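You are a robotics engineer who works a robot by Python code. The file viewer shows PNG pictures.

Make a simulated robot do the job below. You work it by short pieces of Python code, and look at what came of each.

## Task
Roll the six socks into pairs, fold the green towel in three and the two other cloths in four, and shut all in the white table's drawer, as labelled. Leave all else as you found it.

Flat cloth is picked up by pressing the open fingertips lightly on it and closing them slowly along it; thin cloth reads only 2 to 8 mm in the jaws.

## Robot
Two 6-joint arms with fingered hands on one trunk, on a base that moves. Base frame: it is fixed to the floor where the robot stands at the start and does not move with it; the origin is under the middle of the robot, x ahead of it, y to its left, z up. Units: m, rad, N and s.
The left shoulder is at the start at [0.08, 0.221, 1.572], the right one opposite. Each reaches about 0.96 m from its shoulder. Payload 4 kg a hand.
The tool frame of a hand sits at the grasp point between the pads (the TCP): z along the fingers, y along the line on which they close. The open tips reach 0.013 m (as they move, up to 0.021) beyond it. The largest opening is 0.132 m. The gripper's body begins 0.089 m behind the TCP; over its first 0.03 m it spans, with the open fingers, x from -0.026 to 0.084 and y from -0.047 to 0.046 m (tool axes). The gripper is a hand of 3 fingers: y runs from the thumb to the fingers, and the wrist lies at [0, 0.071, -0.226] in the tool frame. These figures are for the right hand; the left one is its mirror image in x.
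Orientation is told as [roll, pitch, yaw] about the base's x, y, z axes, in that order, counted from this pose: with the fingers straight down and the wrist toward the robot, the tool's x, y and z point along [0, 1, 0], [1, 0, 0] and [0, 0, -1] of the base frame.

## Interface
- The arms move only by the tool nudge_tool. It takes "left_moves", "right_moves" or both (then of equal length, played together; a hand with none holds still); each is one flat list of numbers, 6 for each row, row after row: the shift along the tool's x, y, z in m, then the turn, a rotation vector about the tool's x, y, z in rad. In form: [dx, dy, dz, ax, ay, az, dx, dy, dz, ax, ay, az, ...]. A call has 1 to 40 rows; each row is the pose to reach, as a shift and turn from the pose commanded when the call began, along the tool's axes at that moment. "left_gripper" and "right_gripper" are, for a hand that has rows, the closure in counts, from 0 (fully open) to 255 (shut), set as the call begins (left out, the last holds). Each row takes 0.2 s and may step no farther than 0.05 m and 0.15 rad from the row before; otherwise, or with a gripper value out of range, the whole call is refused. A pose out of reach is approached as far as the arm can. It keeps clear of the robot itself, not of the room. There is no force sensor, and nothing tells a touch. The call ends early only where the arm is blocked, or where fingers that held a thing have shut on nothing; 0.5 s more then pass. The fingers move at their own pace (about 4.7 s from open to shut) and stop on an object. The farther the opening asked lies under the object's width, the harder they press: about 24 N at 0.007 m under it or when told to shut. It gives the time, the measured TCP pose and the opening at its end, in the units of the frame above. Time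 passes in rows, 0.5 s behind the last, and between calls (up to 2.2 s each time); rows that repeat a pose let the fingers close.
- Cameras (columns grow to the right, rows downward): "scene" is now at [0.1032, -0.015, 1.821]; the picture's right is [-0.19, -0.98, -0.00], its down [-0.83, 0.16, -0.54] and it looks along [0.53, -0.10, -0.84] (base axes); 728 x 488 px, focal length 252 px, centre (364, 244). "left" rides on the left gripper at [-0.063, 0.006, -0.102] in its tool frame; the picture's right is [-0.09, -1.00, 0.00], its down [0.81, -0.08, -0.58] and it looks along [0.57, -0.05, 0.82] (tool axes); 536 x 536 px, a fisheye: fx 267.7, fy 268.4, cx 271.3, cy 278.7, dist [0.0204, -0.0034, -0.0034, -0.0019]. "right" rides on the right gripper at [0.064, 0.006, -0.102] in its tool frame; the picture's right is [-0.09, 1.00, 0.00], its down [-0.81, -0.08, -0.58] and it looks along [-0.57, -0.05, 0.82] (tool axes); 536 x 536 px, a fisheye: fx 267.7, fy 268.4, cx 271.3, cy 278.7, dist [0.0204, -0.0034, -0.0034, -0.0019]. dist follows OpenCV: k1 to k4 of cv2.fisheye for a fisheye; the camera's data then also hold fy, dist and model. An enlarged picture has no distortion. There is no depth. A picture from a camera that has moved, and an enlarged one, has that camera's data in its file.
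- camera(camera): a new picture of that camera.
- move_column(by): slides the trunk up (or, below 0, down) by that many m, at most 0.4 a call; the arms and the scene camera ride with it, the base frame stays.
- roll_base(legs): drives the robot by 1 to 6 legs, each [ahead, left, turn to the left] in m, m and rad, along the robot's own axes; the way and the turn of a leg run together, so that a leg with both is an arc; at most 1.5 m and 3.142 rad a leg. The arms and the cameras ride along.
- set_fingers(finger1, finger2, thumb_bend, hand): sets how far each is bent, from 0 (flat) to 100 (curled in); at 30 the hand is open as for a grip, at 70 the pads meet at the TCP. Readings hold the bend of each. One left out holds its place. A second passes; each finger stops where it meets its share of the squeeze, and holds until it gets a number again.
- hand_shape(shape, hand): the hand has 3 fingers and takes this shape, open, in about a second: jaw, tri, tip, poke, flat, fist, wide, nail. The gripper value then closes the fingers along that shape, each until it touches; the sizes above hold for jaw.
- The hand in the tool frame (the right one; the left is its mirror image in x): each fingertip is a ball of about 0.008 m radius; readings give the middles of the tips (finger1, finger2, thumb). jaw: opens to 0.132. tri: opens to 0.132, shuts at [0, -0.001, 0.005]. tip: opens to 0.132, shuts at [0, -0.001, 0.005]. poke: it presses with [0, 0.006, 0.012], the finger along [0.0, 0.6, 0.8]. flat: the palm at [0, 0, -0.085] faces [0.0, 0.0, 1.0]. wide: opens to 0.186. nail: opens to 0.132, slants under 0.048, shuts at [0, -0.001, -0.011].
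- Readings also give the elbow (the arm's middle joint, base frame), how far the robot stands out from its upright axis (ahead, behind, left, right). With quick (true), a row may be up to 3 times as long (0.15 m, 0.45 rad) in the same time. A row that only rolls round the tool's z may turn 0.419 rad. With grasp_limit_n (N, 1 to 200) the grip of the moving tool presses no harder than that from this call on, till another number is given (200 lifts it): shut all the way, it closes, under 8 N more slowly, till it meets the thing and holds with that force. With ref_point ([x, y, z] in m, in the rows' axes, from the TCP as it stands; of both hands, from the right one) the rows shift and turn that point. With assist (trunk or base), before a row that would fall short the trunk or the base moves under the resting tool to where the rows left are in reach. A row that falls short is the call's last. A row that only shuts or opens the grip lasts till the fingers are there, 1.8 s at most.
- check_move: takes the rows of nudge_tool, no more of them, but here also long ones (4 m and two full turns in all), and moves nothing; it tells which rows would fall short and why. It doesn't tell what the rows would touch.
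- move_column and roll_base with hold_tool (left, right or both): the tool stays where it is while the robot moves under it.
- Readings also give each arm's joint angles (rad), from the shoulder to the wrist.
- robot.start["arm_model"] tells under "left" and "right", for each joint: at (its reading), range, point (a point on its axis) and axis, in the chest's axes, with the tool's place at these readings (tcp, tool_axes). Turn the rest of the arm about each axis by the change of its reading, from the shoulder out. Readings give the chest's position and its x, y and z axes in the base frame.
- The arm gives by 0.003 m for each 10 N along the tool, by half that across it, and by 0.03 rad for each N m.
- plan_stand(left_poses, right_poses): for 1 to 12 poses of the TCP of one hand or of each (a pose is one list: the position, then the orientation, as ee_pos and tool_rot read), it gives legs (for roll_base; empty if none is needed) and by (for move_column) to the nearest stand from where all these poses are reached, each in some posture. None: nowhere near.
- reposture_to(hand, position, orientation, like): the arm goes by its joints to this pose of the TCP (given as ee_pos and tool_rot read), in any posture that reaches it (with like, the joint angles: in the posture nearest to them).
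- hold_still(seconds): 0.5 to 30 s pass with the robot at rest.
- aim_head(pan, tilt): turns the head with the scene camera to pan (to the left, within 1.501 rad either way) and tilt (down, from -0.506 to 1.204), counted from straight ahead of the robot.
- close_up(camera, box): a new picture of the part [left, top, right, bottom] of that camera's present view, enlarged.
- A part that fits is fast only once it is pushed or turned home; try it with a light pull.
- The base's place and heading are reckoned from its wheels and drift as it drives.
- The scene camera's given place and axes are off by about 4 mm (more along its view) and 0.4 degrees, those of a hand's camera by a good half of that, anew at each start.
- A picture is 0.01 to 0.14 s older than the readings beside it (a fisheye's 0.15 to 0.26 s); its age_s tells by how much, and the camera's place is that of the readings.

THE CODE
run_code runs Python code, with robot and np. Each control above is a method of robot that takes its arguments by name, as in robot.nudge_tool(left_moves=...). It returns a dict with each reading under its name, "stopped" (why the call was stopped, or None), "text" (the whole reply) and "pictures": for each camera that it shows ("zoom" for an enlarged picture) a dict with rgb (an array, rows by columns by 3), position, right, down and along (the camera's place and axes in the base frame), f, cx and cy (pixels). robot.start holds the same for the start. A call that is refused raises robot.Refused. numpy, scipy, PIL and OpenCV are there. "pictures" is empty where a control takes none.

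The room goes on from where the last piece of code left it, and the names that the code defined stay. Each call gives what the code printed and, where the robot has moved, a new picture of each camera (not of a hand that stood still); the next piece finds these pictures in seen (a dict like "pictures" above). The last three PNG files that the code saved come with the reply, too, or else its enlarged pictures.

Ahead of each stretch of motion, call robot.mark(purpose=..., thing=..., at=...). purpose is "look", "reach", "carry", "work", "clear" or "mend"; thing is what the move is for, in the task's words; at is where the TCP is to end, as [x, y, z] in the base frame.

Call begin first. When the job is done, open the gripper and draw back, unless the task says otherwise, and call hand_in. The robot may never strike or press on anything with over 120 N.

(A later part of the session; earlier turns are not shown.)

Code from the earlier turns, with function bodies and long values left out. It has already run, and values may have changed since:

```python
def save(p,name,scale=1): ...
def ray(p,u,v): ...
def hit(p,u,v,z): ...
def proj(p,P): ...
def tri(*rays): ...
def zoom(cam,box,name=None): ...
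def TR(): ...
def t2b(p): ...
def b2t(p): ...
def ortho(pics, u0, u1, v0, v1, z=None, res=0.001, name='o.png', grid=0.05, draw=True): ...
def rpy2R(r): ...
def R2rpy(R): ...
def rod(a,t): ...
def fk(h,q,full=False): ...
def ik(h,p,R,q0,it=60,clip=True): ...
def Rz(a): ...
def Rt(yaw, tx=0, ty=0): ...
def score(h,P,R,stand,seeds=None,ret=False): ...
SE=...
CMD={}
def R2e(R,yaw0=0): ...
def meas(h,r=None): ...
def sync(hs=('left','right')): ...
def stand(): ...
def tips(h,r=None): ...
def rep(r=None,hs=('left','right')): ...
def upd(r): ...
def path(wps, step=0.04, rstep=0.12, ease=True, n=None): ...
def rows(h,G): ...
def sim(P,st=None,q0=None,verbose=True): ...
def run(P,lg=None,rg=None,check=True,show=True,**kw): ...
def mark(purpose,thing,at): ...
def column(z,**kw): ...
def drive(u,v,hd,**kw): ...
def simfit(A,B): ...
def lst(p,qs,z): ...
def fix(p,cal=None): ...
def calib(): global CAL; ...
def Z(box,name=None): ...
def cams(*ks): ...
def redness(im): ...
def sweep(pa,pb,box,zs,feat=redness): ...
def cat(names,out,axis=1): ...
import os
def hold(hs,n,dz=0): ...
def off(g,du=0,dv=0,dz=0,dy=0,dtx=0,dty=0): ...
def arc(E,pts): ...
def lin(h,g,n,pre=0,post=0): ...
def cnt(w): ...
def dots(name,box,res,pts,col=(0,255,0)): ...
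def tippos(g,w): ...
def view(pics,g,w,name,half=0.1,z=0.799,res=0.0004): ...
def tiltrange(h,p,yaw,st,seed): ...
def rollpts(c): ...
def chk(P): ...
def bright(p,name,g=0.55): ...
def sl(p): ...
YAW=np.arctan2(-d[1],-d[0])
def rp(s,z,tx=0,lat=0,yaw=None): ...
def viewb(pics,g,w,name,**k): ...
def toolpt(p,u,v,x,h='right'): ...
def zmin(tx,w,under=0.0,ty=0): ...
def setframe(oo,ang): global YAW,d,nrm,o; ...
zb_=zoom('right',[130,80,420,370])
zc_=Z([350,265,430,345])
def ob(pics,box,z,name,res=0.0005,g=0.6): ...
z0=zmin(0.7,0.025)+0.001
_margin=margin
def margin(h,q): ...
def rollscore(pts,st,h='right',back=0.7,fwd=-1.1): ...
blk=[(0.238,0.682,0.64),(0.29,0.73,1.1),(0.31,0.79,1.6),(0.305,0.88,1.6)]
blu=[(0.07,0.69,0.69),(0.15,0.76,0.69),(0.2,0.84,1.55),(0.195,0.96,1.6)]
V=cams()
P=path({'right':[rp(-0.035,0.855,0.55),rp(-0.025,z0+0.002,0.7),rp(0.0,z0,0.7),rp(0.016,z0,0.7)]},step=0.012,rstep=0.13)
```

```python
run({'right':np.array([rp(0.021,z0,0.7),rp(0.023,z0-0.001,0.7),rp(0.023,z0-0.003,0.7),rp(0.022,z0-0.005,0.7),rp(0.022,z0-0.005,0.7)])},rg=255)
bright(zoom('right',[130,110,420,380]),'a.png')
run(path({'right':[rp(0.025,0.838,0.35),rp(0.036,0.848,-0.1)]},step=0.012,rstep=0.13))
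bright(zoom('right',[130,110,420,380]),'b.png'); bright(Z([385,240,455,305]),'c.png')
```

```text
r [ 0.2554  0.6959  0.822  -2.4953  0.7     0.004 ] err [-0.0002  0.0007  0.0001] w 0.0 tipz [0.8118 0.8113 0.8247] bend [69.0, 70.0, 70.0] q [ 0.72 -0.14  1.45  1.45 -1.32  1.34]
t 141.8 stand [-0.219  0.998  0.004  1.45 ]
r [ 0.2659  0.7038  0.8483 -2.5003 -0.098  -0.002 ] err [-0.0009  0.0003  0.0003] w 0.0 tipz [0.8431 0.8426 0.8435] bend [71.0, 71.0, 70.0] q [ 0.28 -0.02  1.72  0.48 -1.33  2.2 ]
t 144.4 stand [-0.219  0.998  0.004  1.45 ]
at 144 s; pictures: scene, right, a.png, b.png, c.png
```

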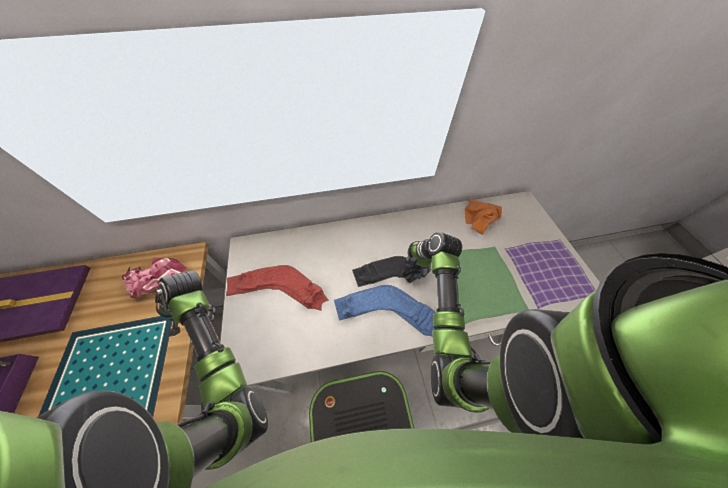

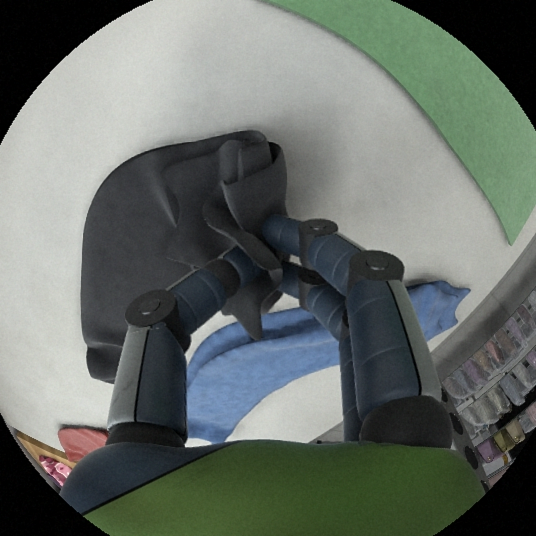

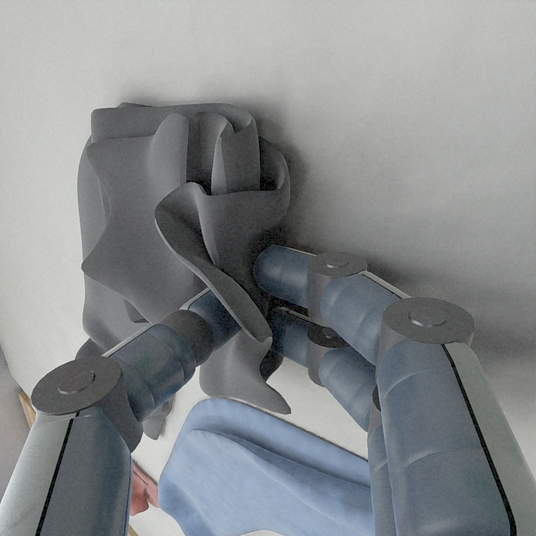

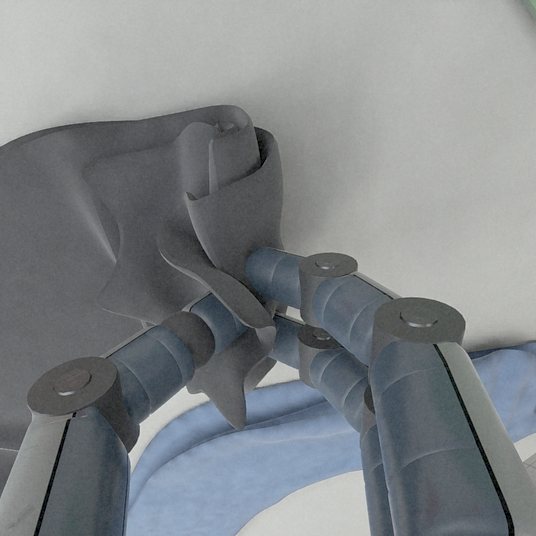

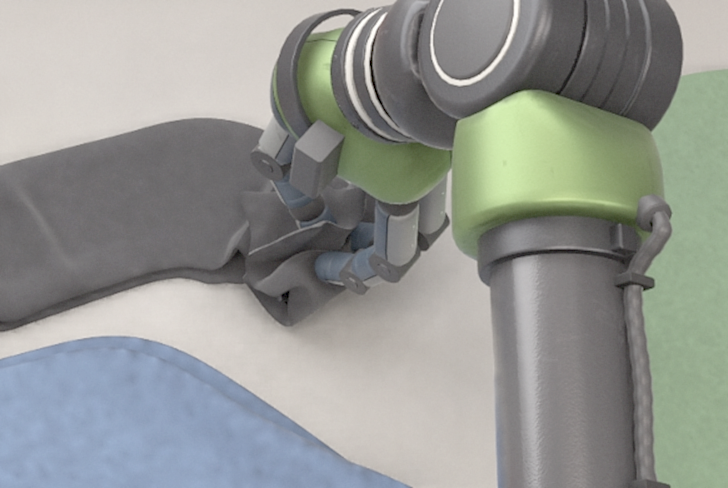

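```python
P=path({'right':[rp(0.055,0.851,-0.6,0,YAW+0.1),rp(0.078,0.846,-1.0,-0.004,YAW+0.2)]},step=0.012,rstep=0.13); ok,_=sim(P)
run(P,show=False)
bright(zoom('right',[100,80,420,400]),'a.png')
run(hold(['right'],1),rg=cnt(0.016))
g=CMD['right'].copy(); setframe(g[:2],g[3]+np.pi)
P=path({'right':[rp(0.018,0.853,-0.95),rp(0.032,0.872,-0.7),rp(0.0,0.895,-0.1),rp(-0.025,0.885,0.2)]},step=0.015,rstep=0.14)
run(P,rg=cnt(0.04))
def look(sbox=[350,235,450,315],half=0.13,z=0.812):
    global V,zb_,zc_
    V=cams();zb_=zoom('right',[110,70,420,380]);bright(zb_,'b.png'); zc_=Z(sbox); c=CMD['right']
    box=(c[0]-half,c[0]+half,c[1]-half+0.03,c[1]+half+0.05)
    ob(zc_,box,z,'t1.png'); ob(V['right'],box,z,'t2.png'); cat(['t1.png','t2.png'],'c.png'); os.remove('t1.png'); os.remove('t2.png')
look()
```

```text
sim right rows 9 margin,row,joint (np.float64(0.41), 6, 4) max dq 0.18 lowest elbow/wrist 1.028  [] end [-0.12  0.51  0.84 -0.2  -1.57  2.45]
r [ 0.298   0.7327  0.8461 -2.2963 -1.002  -0.002 ] err [-0.0002  0.001   0.0001] w 0.0188 tipz [0.8565 0.8566 0.8282] bend [65.0, 65.0, 64.0] q [-0.13  0.49  0.87 -0.2  -1.59  2.44]
t 147.8 stand [-0.219  0.998  0.004  1.45 ]
r [ 0.2804  0.7143  0.8846 -2.3043  0.201   0.002 ] err [-0.0011  0.0011 -0.0004] w 0.0407 tipz [0.8744 0.8745 0.887 ] bend [58.0, 58.0, 58.0] q [ 0.41 -0.04  1.77  0.85 -1.42  1.9 ]
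t 151.3 stand [-0.219  0.998  0.004  1.45 ]
at 151 s; pictures: scene, right, a.png, b.png, c.png
```

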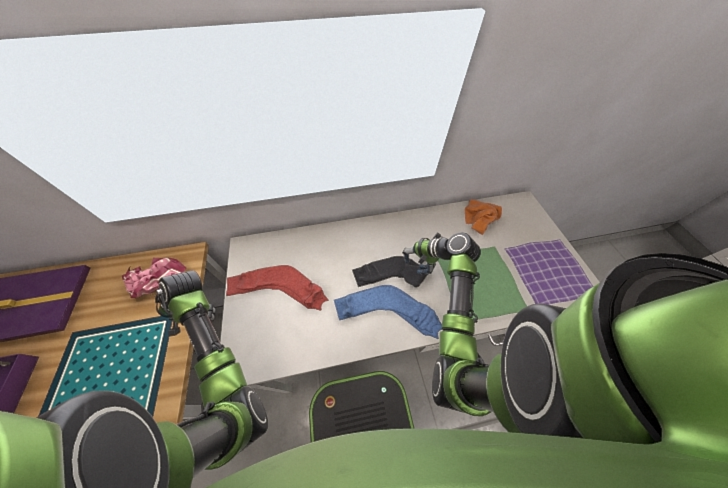

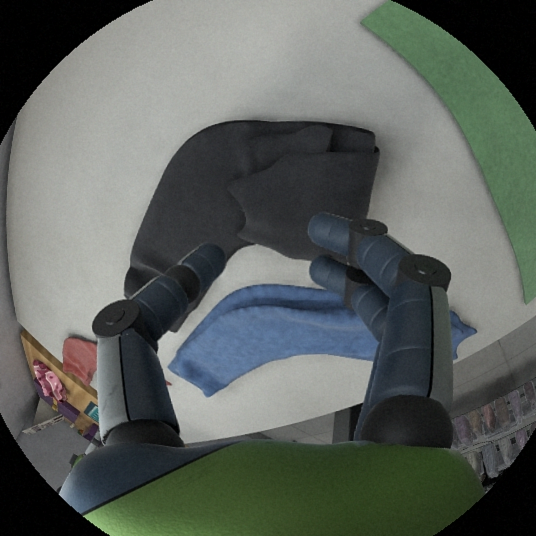

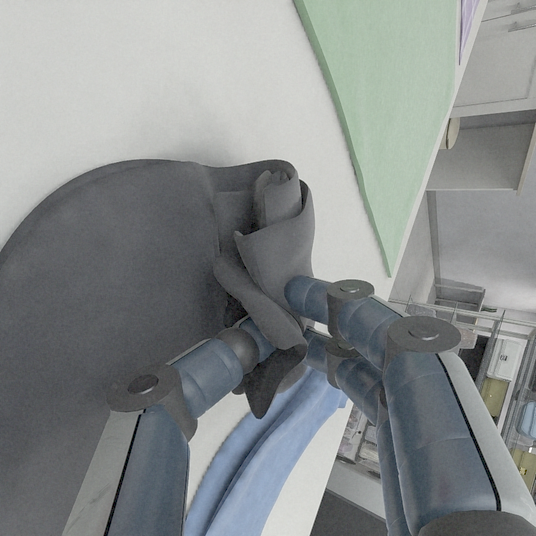

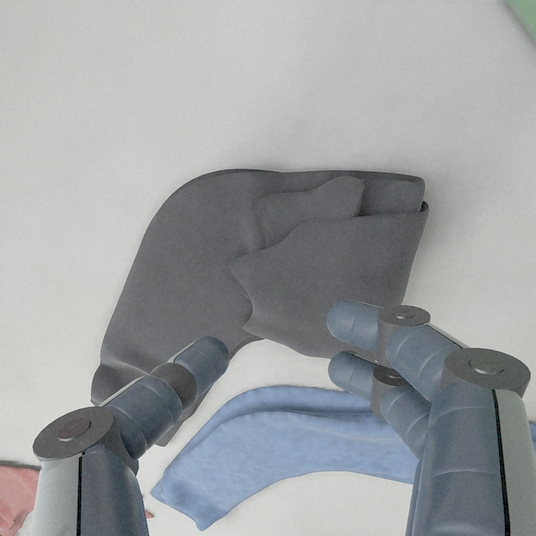

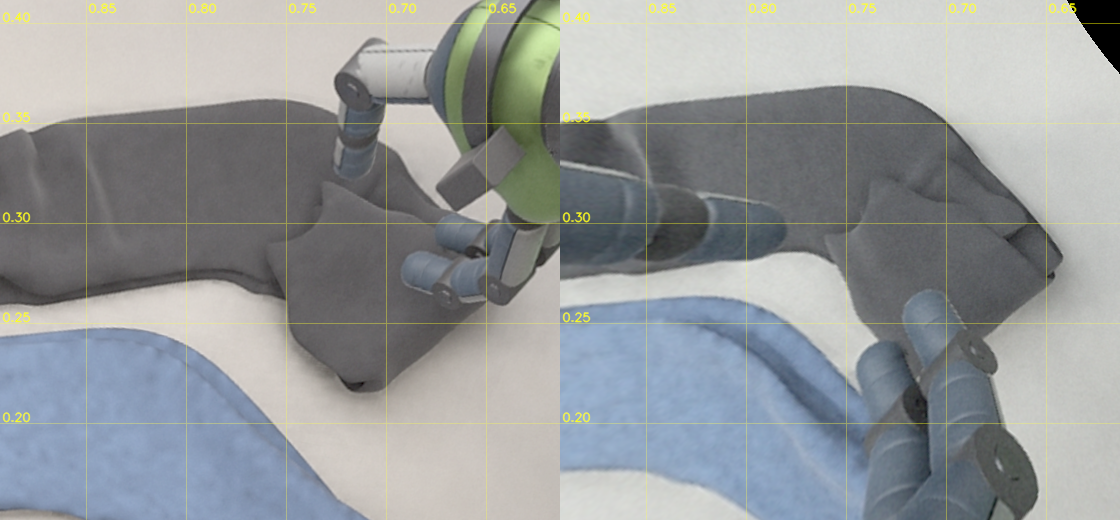

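```python
setframe((0.056,0.679),0.69)
mark('reach','blue socks',rp(0.02,0.86))
drive(-0.305,1.0,stand()[2]); sync(); 
P=path({'right':[rp(0.015,0.862)]},step=0.03); ok,_=sim(P)
if ok and chk(P):
    run(P,rg=cnt(0.028)); V=cams(); viewb(V['right'],rp(0.019,0.816),0.028,'a.png',z=0.801)
    ob(Z([330,250,460,345]),(0.0,0.45,0.55,1.1),0.802,'b.png',res=0.0006,g=0.8)
print(rollscore(blu,stand()))
```

```text
sim right rows 6 margin,row,joint (np.float64(0.13), 5, 1) max dq 0.06 lowest elbow/wrist 1.074  [] end [ 0.53 -0.3   2.    0.65 -1.45  1.92]
r [ 0.0665  0.6887  0.8627 -2.4533  0.002   0.    ] err [-0.0011  0.0001  0.0007] w 0.0272 tipz [0.8583 0.8579 0.858 ] bend [61.0, 62.0, 62.0] q [ 0.53 -0.3   2.    0.66 -1.45  1.92]
t 155.0 stand [-0.303  1.001  0.005  1.45 ]
-0.051466428754889514
at 155 s; pictures: scene, right, left, a.png, b.png
```

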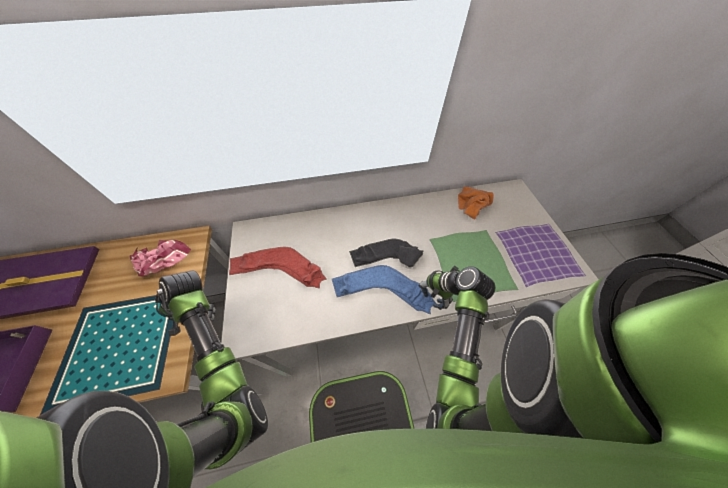

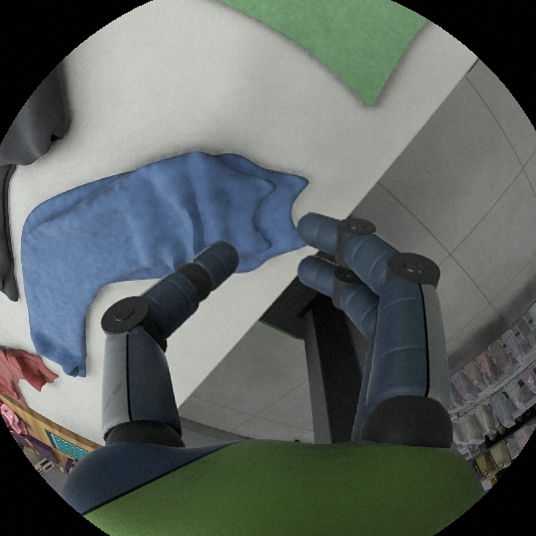

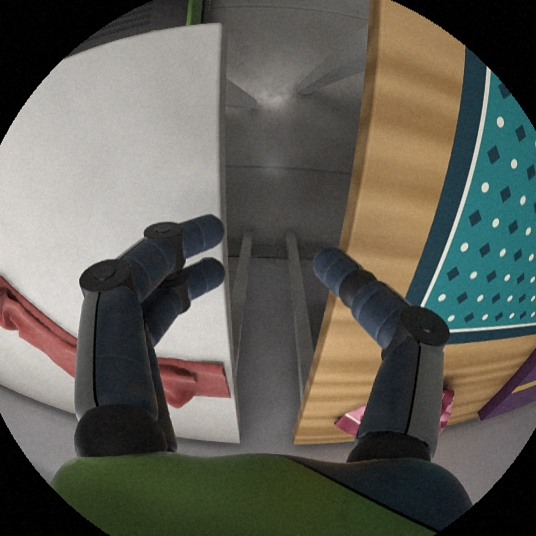

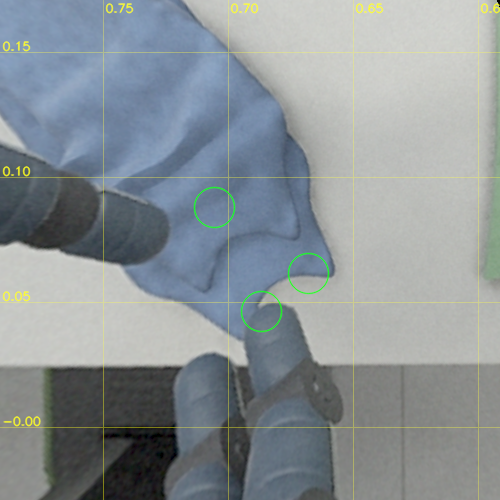

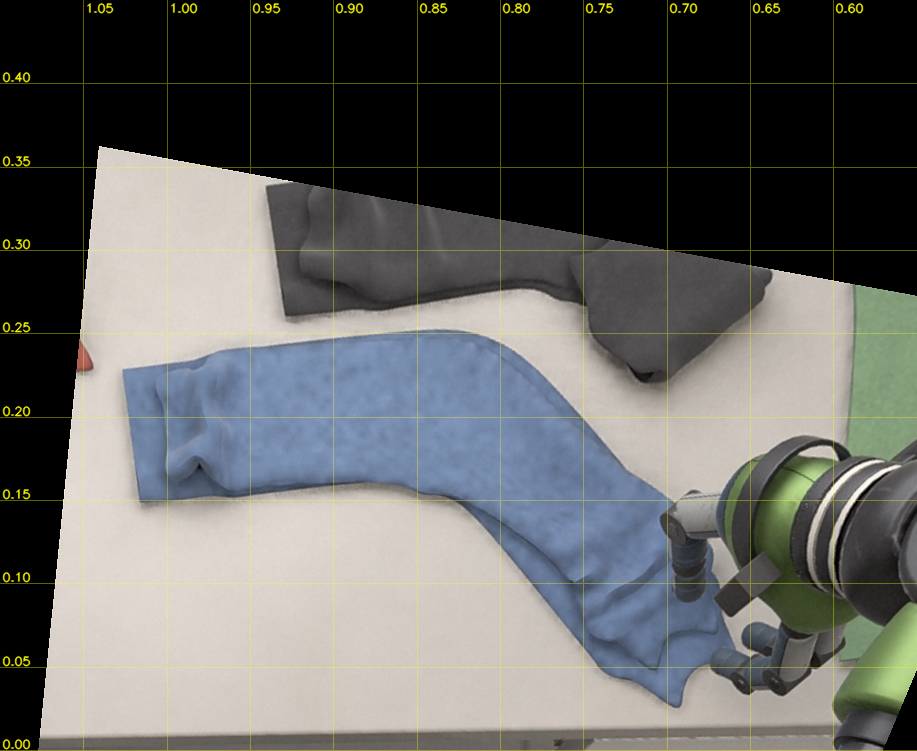

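```python
sync(['right'])
run(path({'right':[rp(0.0235,0.83,0.04,-0.002),rp(0.0235,0.8157,0.04,-0.002)]},step=0.012))
mark('work','blue socks',rp(0.07,0.83))
run(hold(['right'],1),rg=255)
bright(zoom('right',[150,130,400,380]),'a.png',0.8)
run(path({'right':[rp(0.028,0.845,-0.1,-0.002)]},step=0.012))
bright(zoom('right',[150,130,400,380]),'b.png',0.8); bright(Z([400,270,460,325]),'c.png',0.8)
```

```text
r [ 0.0726  0.696   0.8168 -2.4533  0.037   0.002 ] err [-0.0002  0.0005  0.0011] w 0.027 tipz [0.8116 0.8112 0.813 ] bend [61.0, 62.0, 62.0] q [ 0.52 -0.3   1.86  0.7  -1.32  1.84]
t 156.6 stand [-0.303  1.001  0.005  1.45 ]
r [ 0.0733  0.6957  0.8169 -2.4533  0.038   0.002 ] err [0.0005 0.0002 0.0012] w 0.0 tipz [0.8119 0.8109 0.8136] bend [72.0, 71.0, 69.0] q [ 0.53 -0.3   1.86  0.71 -1.32  1.83]
t 158.4 stand [-0.303  1.001  0.005  1.45 ]
r [ 0.0764  0.6981  0.845  -2.4513 -0.099   0.002 ] err [ 0.0001 -0.0003  0.    ] w 0.0 tipz [0.8405 0.8397 0.8403] bend [72.0, 71.0, 70.0] q [ 0.41 -0.27  1.94  0.53 -1.4   2.03]
t 159.9 stand [-0.303  1.001  0.005  1.45 ]
at 160 s; pictures: scene, right, a.png, b.png, c.png
```

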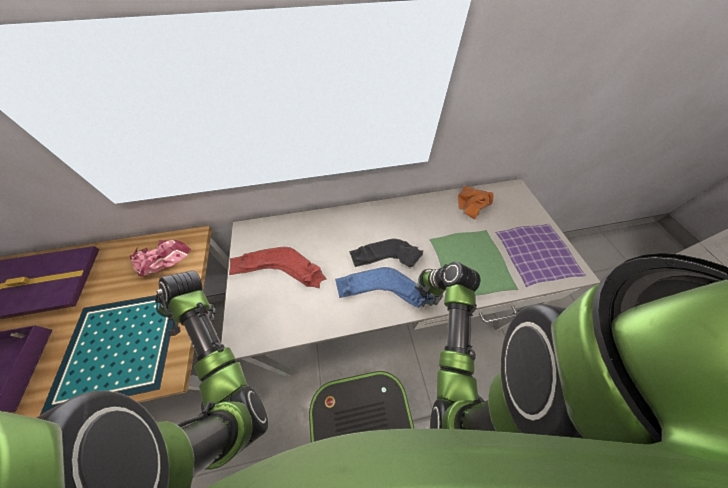

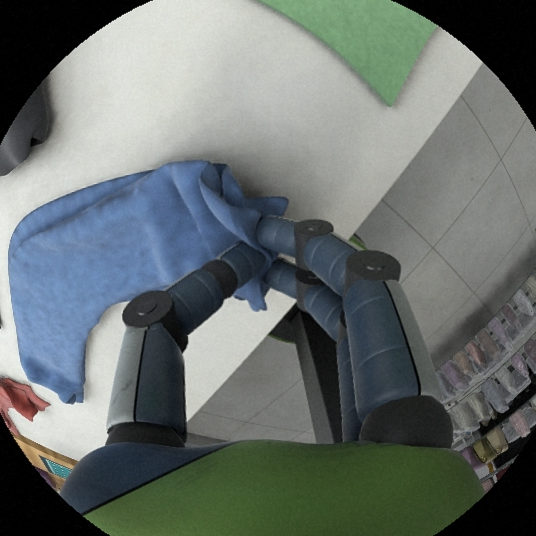

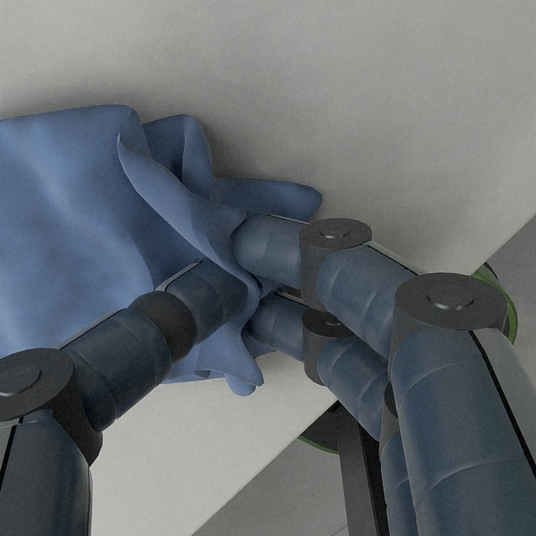

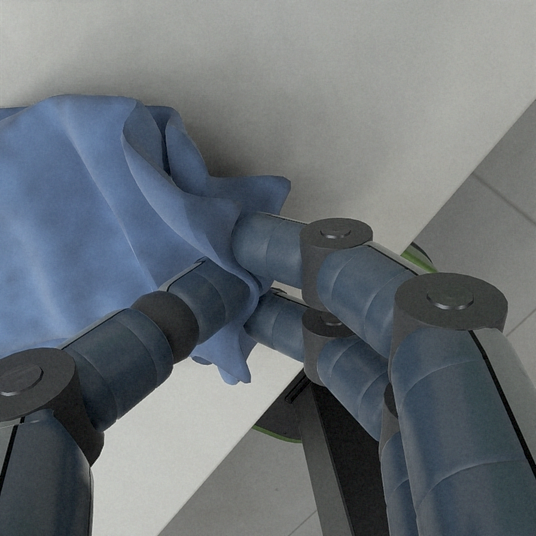

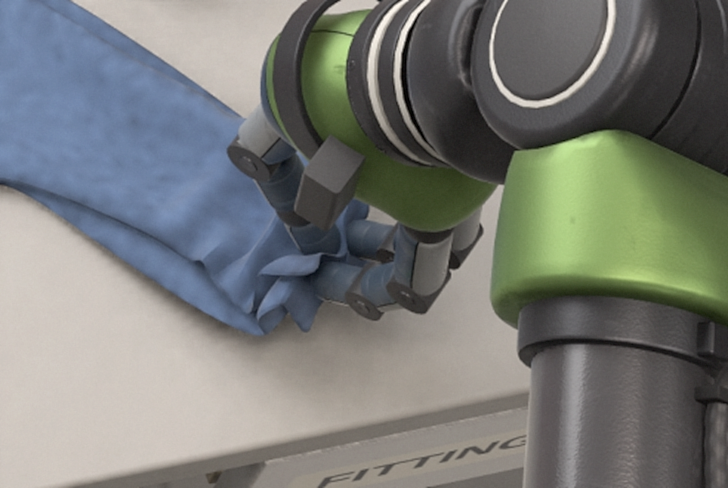

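```python
run(path({'right':[rp(0.045,0.848,-0.4,-0.002),rp(0.07,0.84,-0.65,-0.002),rp(0.074,0.831,-0.7,-0.002)]},step=0.012,rstep=0.13),show=False)
bright(zoom('right',[130,110,400,380]),'a.png',0.8)
run(hold(['right'],1),rg=cnt(0.02))
bright(zoom('right',[130,110,400,380]),'b.png',0.8); bright(Z([390,265,450,320]),'c.png',0.8)
```

```text
r [ 0.1127  0.7274  0.8306 -2.4483 -0.698  -0.005 ] err [ 0.0009 -0.0002 -0.0004] w 0.0201 tipz [0.8378 0.8383 0.815 ] bend [64.0, 64.0, 64.0] q [-0.01  0.06  1.54  0.   -1.6   2.46]
t 164.0 stand [-0.303  1.001  0.005  1.45 ]
at 164 s; pictures: scene, right, a.png, b.png, c.png
```

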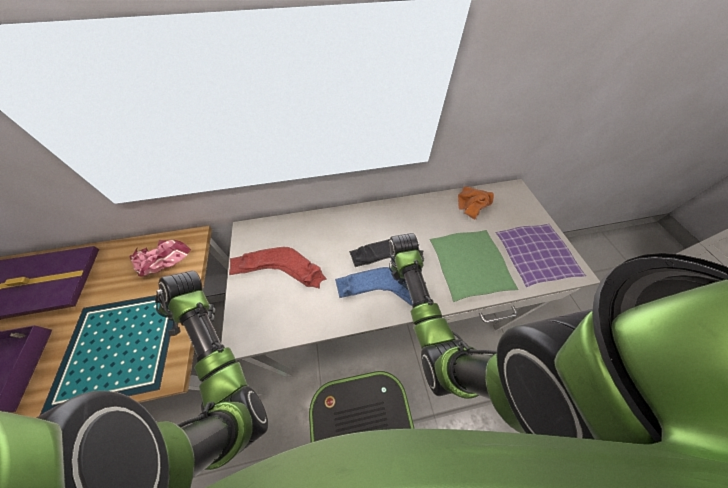

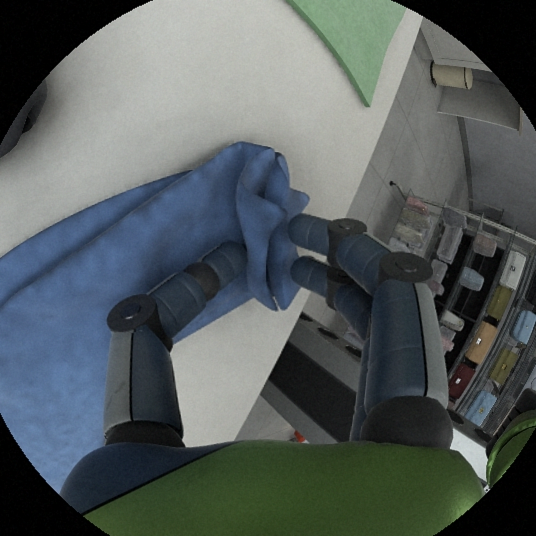

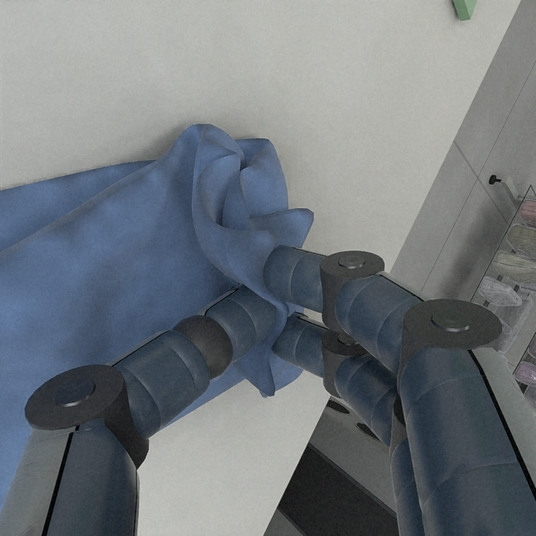

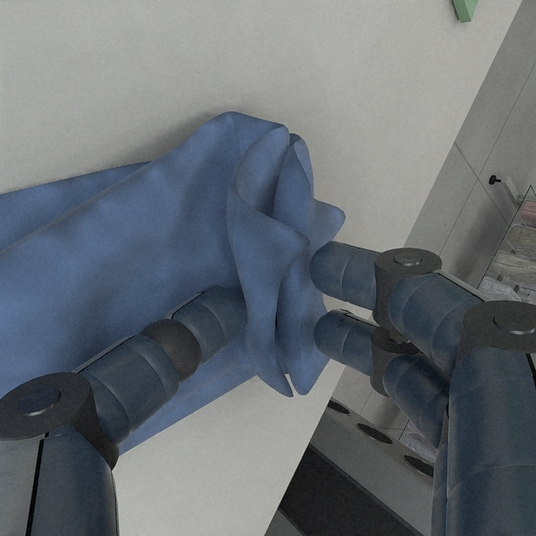

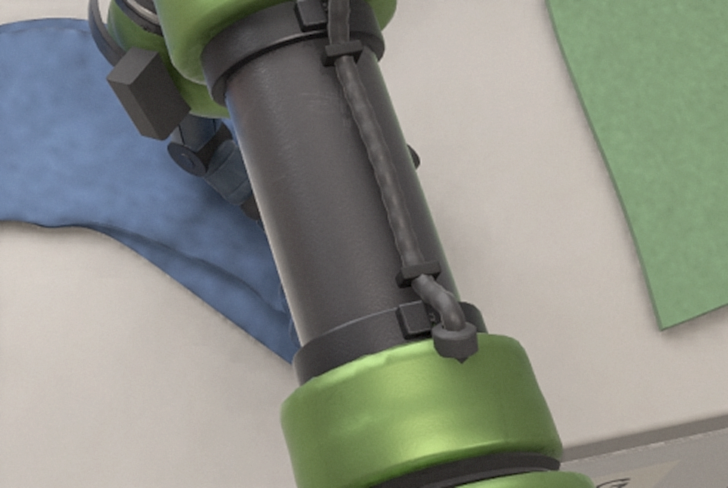

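```python
run(path({'right':[rp(0.095,0.828,-0.45,-0.002),rp(0.125,0.828,-0.3,-0.002),rp(0.135,0.845,-0.25,-0.002),rp(0.09,0.872,0.0,-0.002),rp(0.05,0.865,0.2,-0.002)]},step=0.012,rstep=0.13))
look([350,245,460,335],z=0.808)
```

```text
r [ 0.0939  0.7115  0.865  -2.4493  0.201   0.    ] err [ 0.0006 -0.0008  0.    ] w 0.0198 tipz [0.8564 0.8569 0.8645] bend [64.0, 64.0, 64.0] q [ 0.56 -0.31  1.96  0.86 -1.37  1.84]
t 167.9 stand [-0.303  1.001  0.005  1.45 ]
at 168 s; pictures: scene, right, b.png, c.png
```

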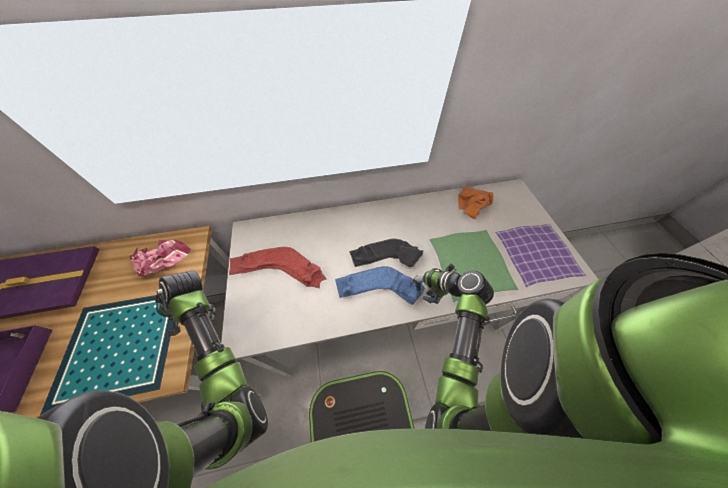

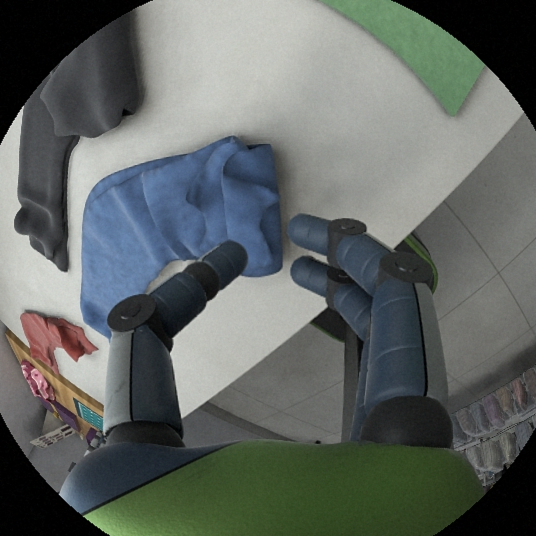

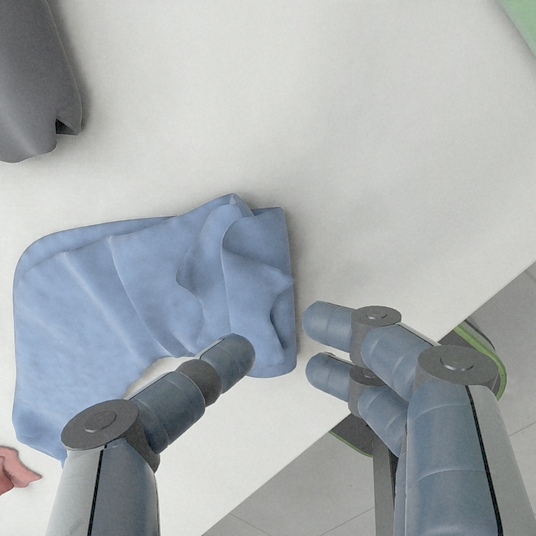

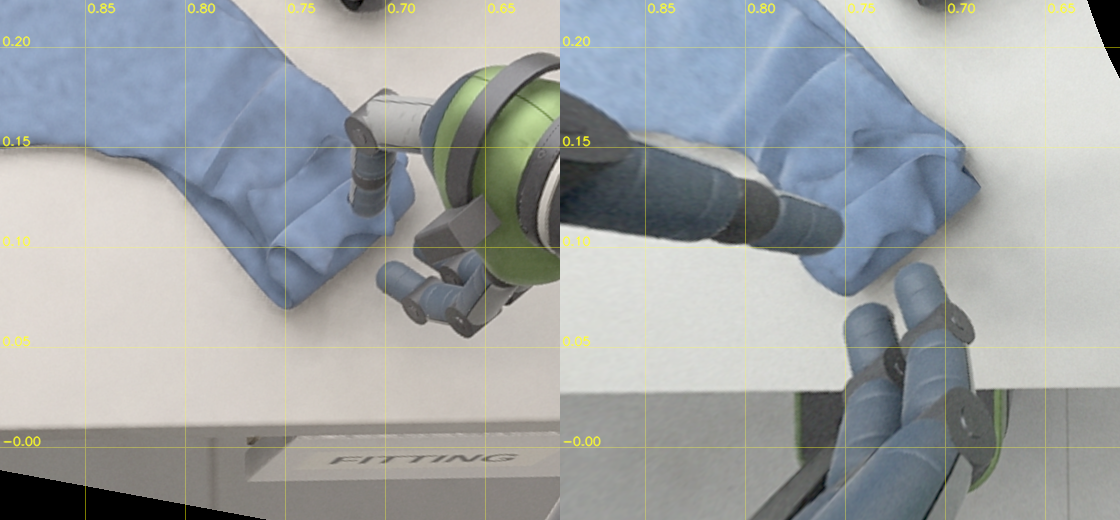

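```python
setframe((0.100,0.717),0.71)
def scoop(w=0.025,tx=0.7,push=0.023,drop=0.005,pre=None):
    z0=zmin(tx,w)+0.001
    P=path({'right':(pre or [])+[rp(-0.028,z0+0.022,tx*0.85),rp(-0.018,z0+0.002,tx),rp(0.0,z0,tx),rp(push-0.003,z0,tx)]},step=0.012,rstep=0.13); ok,_=sim(P)
    if not(ok and chk(P)): raise RuntimeError('no')
    run(P,rg=cnt(w),show=False)
    run({'right':np.array([rp(push,z0,tx),rp(push,z0-drop*0.2,tx),rp(push,z0-drop*0.6,tx),rp(push,z0-drop,tx),rp(push,z0-drop,tx)])},rg=255)
mark('work','blue socks',rp(0.09,0.833))
scoop()
bright(zoom('right',[130,110,420,380]),'a.png',0.8)
P=path({'right':[rp(0.028,0.84,0.35),rp(0.048,0.853,-0.1),rp(0.075,0.848,-0.5),rp(0.092,0.834,-0.65)]},step=0.012,rstep=0.13); sim(P); run(P)
bright(zoom('right',[110,80,420,390]),'b.png',0.8)
```

```text
sim right rows 10 margin,row,joint (np.float64(0.11), 1, 1) max dq 0.14 lowest elbow/wrist 0.954  [] end [ 0.77 -0.26  1.57  1.43 -1.44  1.33]
r [ 0.1179  0.7311  0.8216 -2.4273  0.698   0.003 ] err [ 0.0005 -0.0009 -0.0003] w 0.0 tipz [0.8124 0.8124 0.8249] bend [70.0, 70.0, 70.0] q [ 0.76 -0.26  1.56  1.43 -1.43  1.31]
t 171.9 stand [-0.303  1.001  0.005  1.45 ]
 sim right rows 13 margin,row,joint (np.float64(0.14), 1, 1) max dq 0.16 lowest elbow/wrist 0.968  [] end [-0.1   0.2   1.37  0.03 -1.54  2.54]
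r [ 0.1698  0.7769  0.8341 -2.4283 -0.654   0.002 ] err [ 0.0001 -0.0001  0.0001] w 0.0 tipz [0.8323 0.8312 0.8256] bend [71.0, 71.0, 70.0] q [-0.11  0.2   1.39  0.02 -1.55  2.54]
t 175.4 stand [-0.303  1.001  0.005  1.45 ]
at 176 s; pictures: scene, right, a.png, b.png
```

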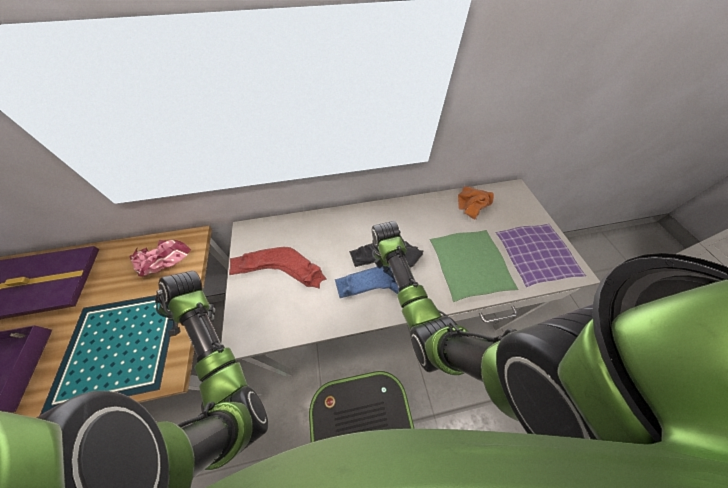

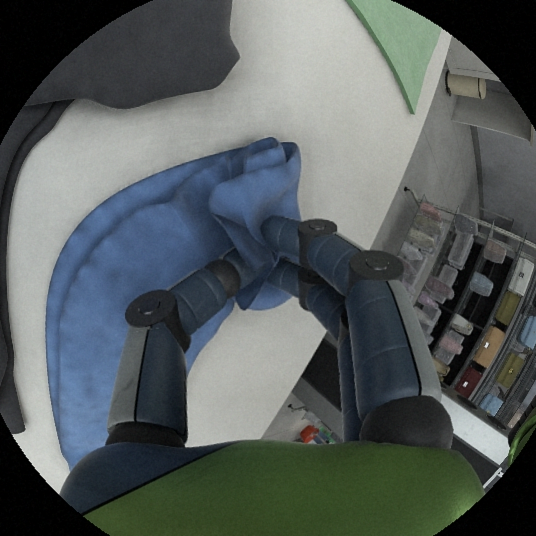

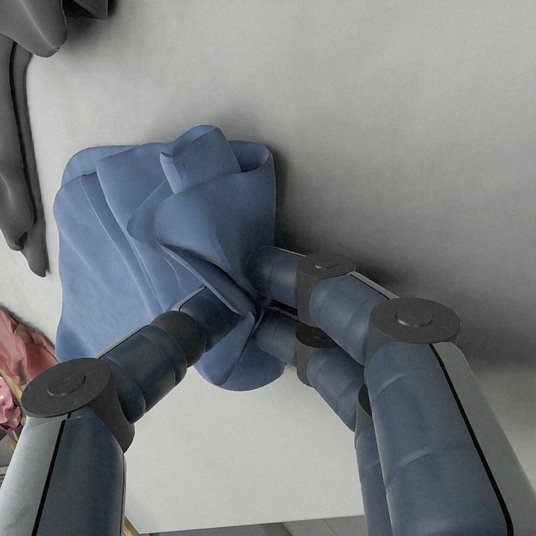

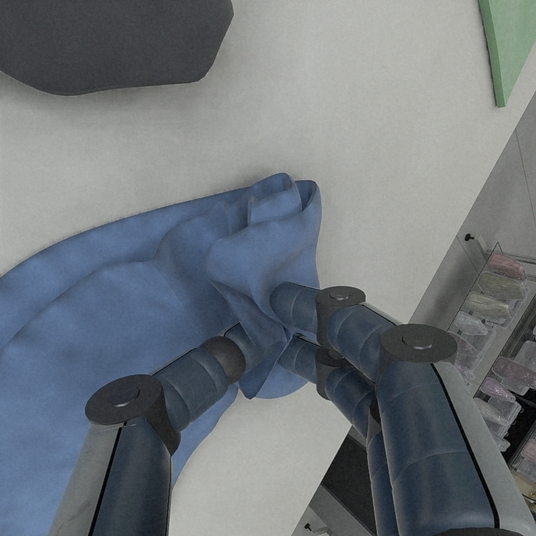

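```python
run(hold(['right'],1),rg=cnt(0.02),show=False)
bright(zoom('right',[110,80,420,390]),'a.png',0.8)
run(path({'right':[rp(0.108,0.834,-0.5),rp(0.13,0.837,-0.35),rp(0.138,0.856,-0.25),rp(0.095,0.88,0.0),rp(0.055,0.87,0.2)]},step=0.012,rstep=0.13))
look([350,245,460,335],z=0.808)
```

```text
r [ 0.1421  0.7527  0.8699 -2.4273  0.199   0.002 ] err [ 0.0003 -0.0002 -0.0001] w 0.0207 tipz [0.8612 0.8614 0.87  ] bend [64.0, 64.0, 64.0] q [ 0.35 -0.24  1.92  0.8  -1.26  1.99]
t 180.2 stand [-0.303  1.001  0.005  1.45 ]
at 180 s; pictures: scene, right, a.png, b.png, c.png
```

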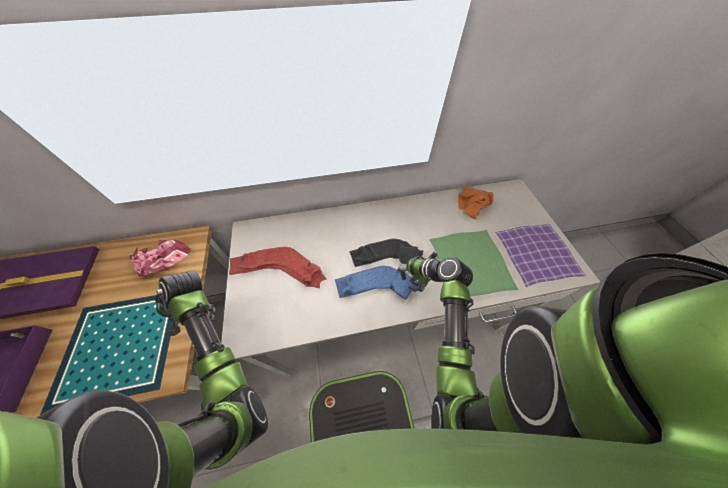

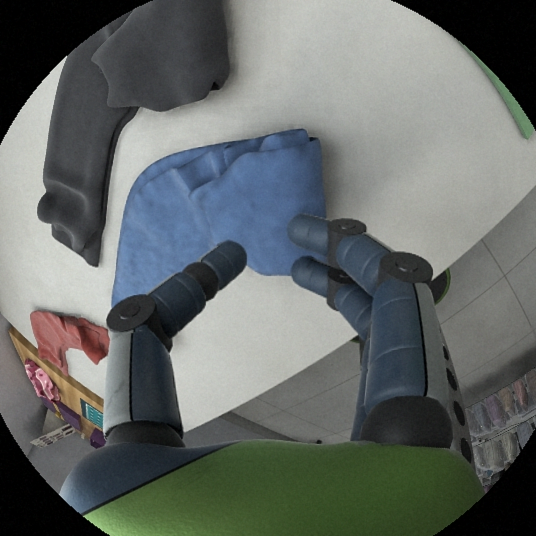

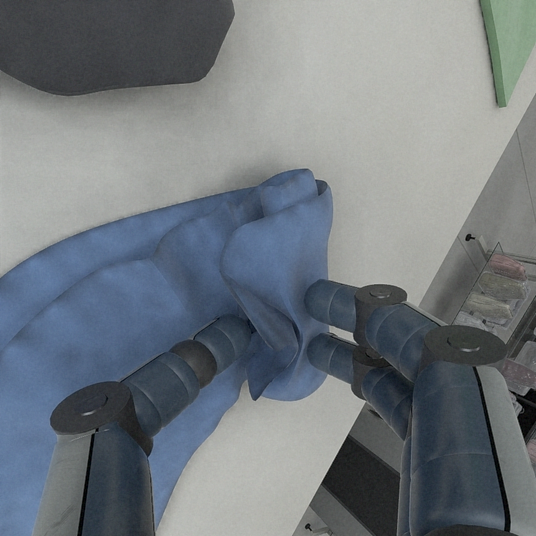

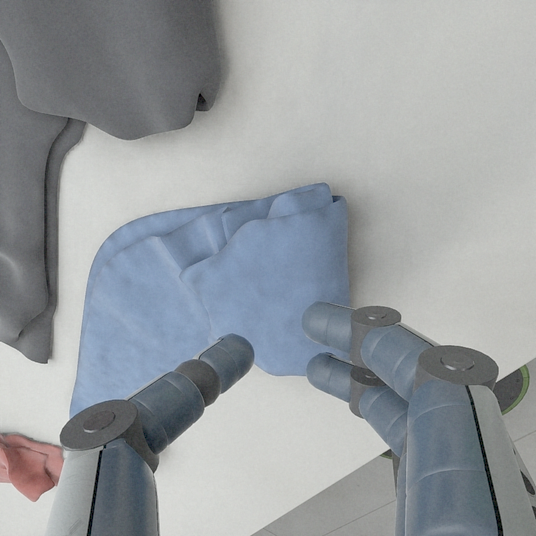

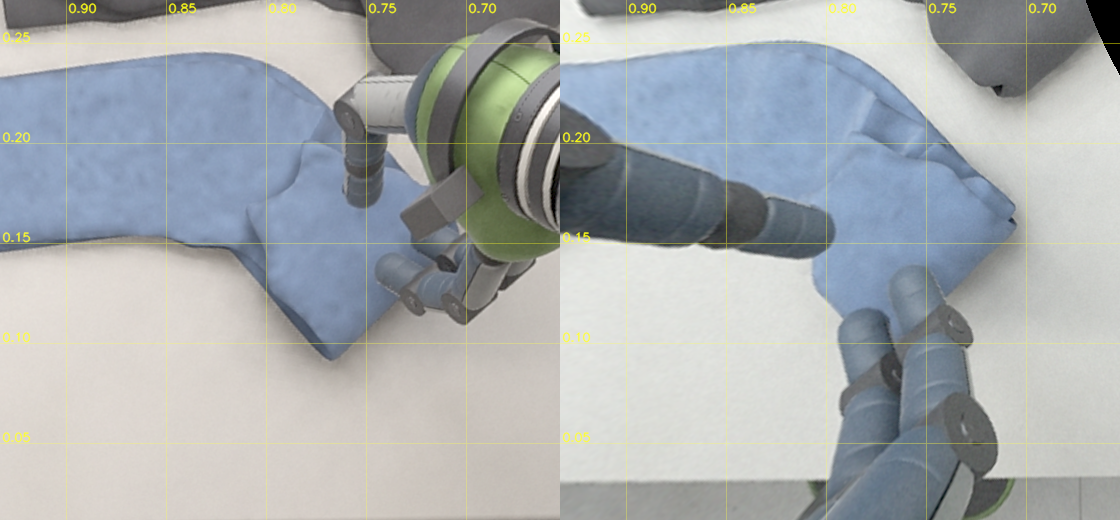

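```python
setframe((0.125,0.7365),0.78)
mark('work','blue socks',rp(0.11,0.835))
run(path({'right':[rp(0.014,0.85,0.05),rp(0.013,0.8235,0.0)]},step=0.007),rg=cnt(0.04),show=False)
bright(zoom('right',[130,110,420,380]),'a.png',0.8)
run(hold(['right'],1),rg=255)
bright(zoom('right',[130,110,420,380]),'b.png',0.8)
run(path({'right':[rp(0.03,0.855,0.0),rp(0.055,0.878,-0.15)]},step=0.012))
bright(zoom('right',[110,80,420,390]),'c.png',0.8)
```

```text
r [ 0.1343  0.7457  0.8237 -2.3573 -0.002   0.002 ] err [0.     0.     0.0002] w 0.0 tipz [0.8184 0.8168 0.8184] bend [71.0, 70.0, 69.0] q [ 0.27 -0.18  1.78  0.62 -1.28  2.01]
t 185.4 stand [-0.303  1.001  0.005  1.45 ]
r [ 0.1643  0.7749  0.8776 -2.3643 -0.15   -0.003 ] err [ 0.0002 -0.0003 -0.0004] w 0.0 tipz [0.8717 0.8717 0.8706] bend [71.0, 70.0, 69.0] q [ 0.09 -0.05  1.85  0.41 -1.43  2.3 ]
t 187.3 stand [-0.303  1.001  0.005  1.45 ]
at 187 s; pictures: scene, right, a.png, b.png, c.png
```

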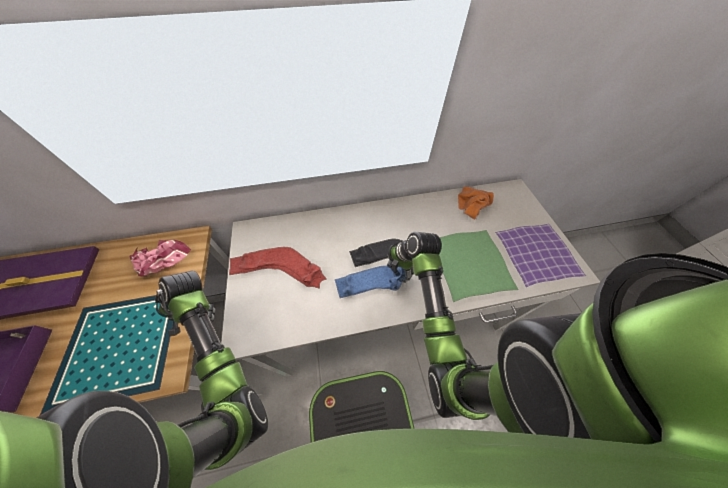

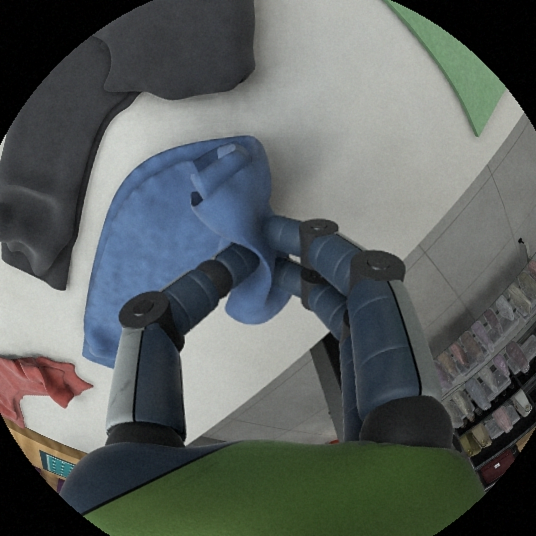

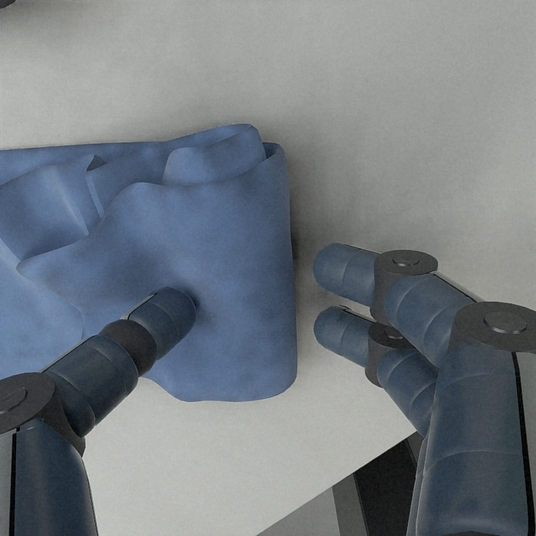

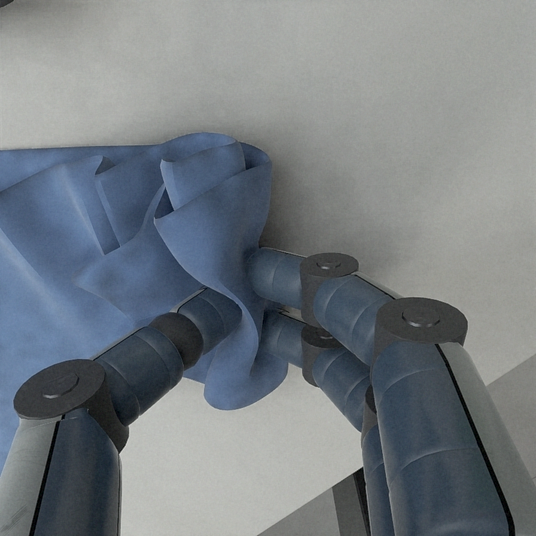

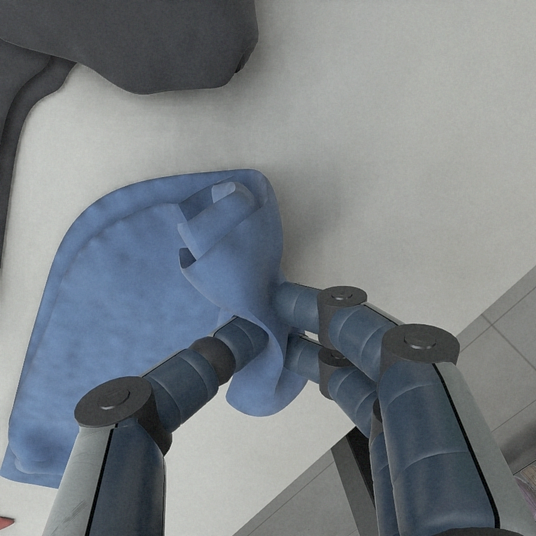

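```python
bright(Z([375,255,440,315]),'a.png',0.8)
P=path({'right':[rp(0.066,0.862,-0.3,0,YAW+0.05),rp(0.088,0.853,-0.5,-0.003,YAW+0.17),rp(0.107,0.837,-0.62,-0.008,YAW+0.3)]},step=0.01,rstep=0.13); sim(P); run(P)
bright(zoom('right',[110,80,420,390]),'b.png',0.8)
run(hold(['right'],1),rg=cnt(0.022),show=False)
bright(zoom('right',[110,80,420,390]),'c.png',0.8)
```

```text
sim right rows 8 margin,row,joint (np.float64(0.4), 0, 1) max dq 0.08 lowest elbow/wrist 1.063  [] end [-0.22  0.23  1.36  0.06 -1.54  2.28]
r [ 0.196   0.8176  0.837  -2.0643 -0.625   0.002 ] err [0.0005 0.0002 0.    ] w 0.0 tipz [0.8347 0.8361 0.827 ] bend [70.0, 70.0, 69.0] q [-0.22  0.22  1.37  0.06 -1.54  2.29]
t 189.4 stand [-0.303  1.001  0.005  1.45 ]
at 191 s; pictures: scene, right, a.png, b.png, c.png
```

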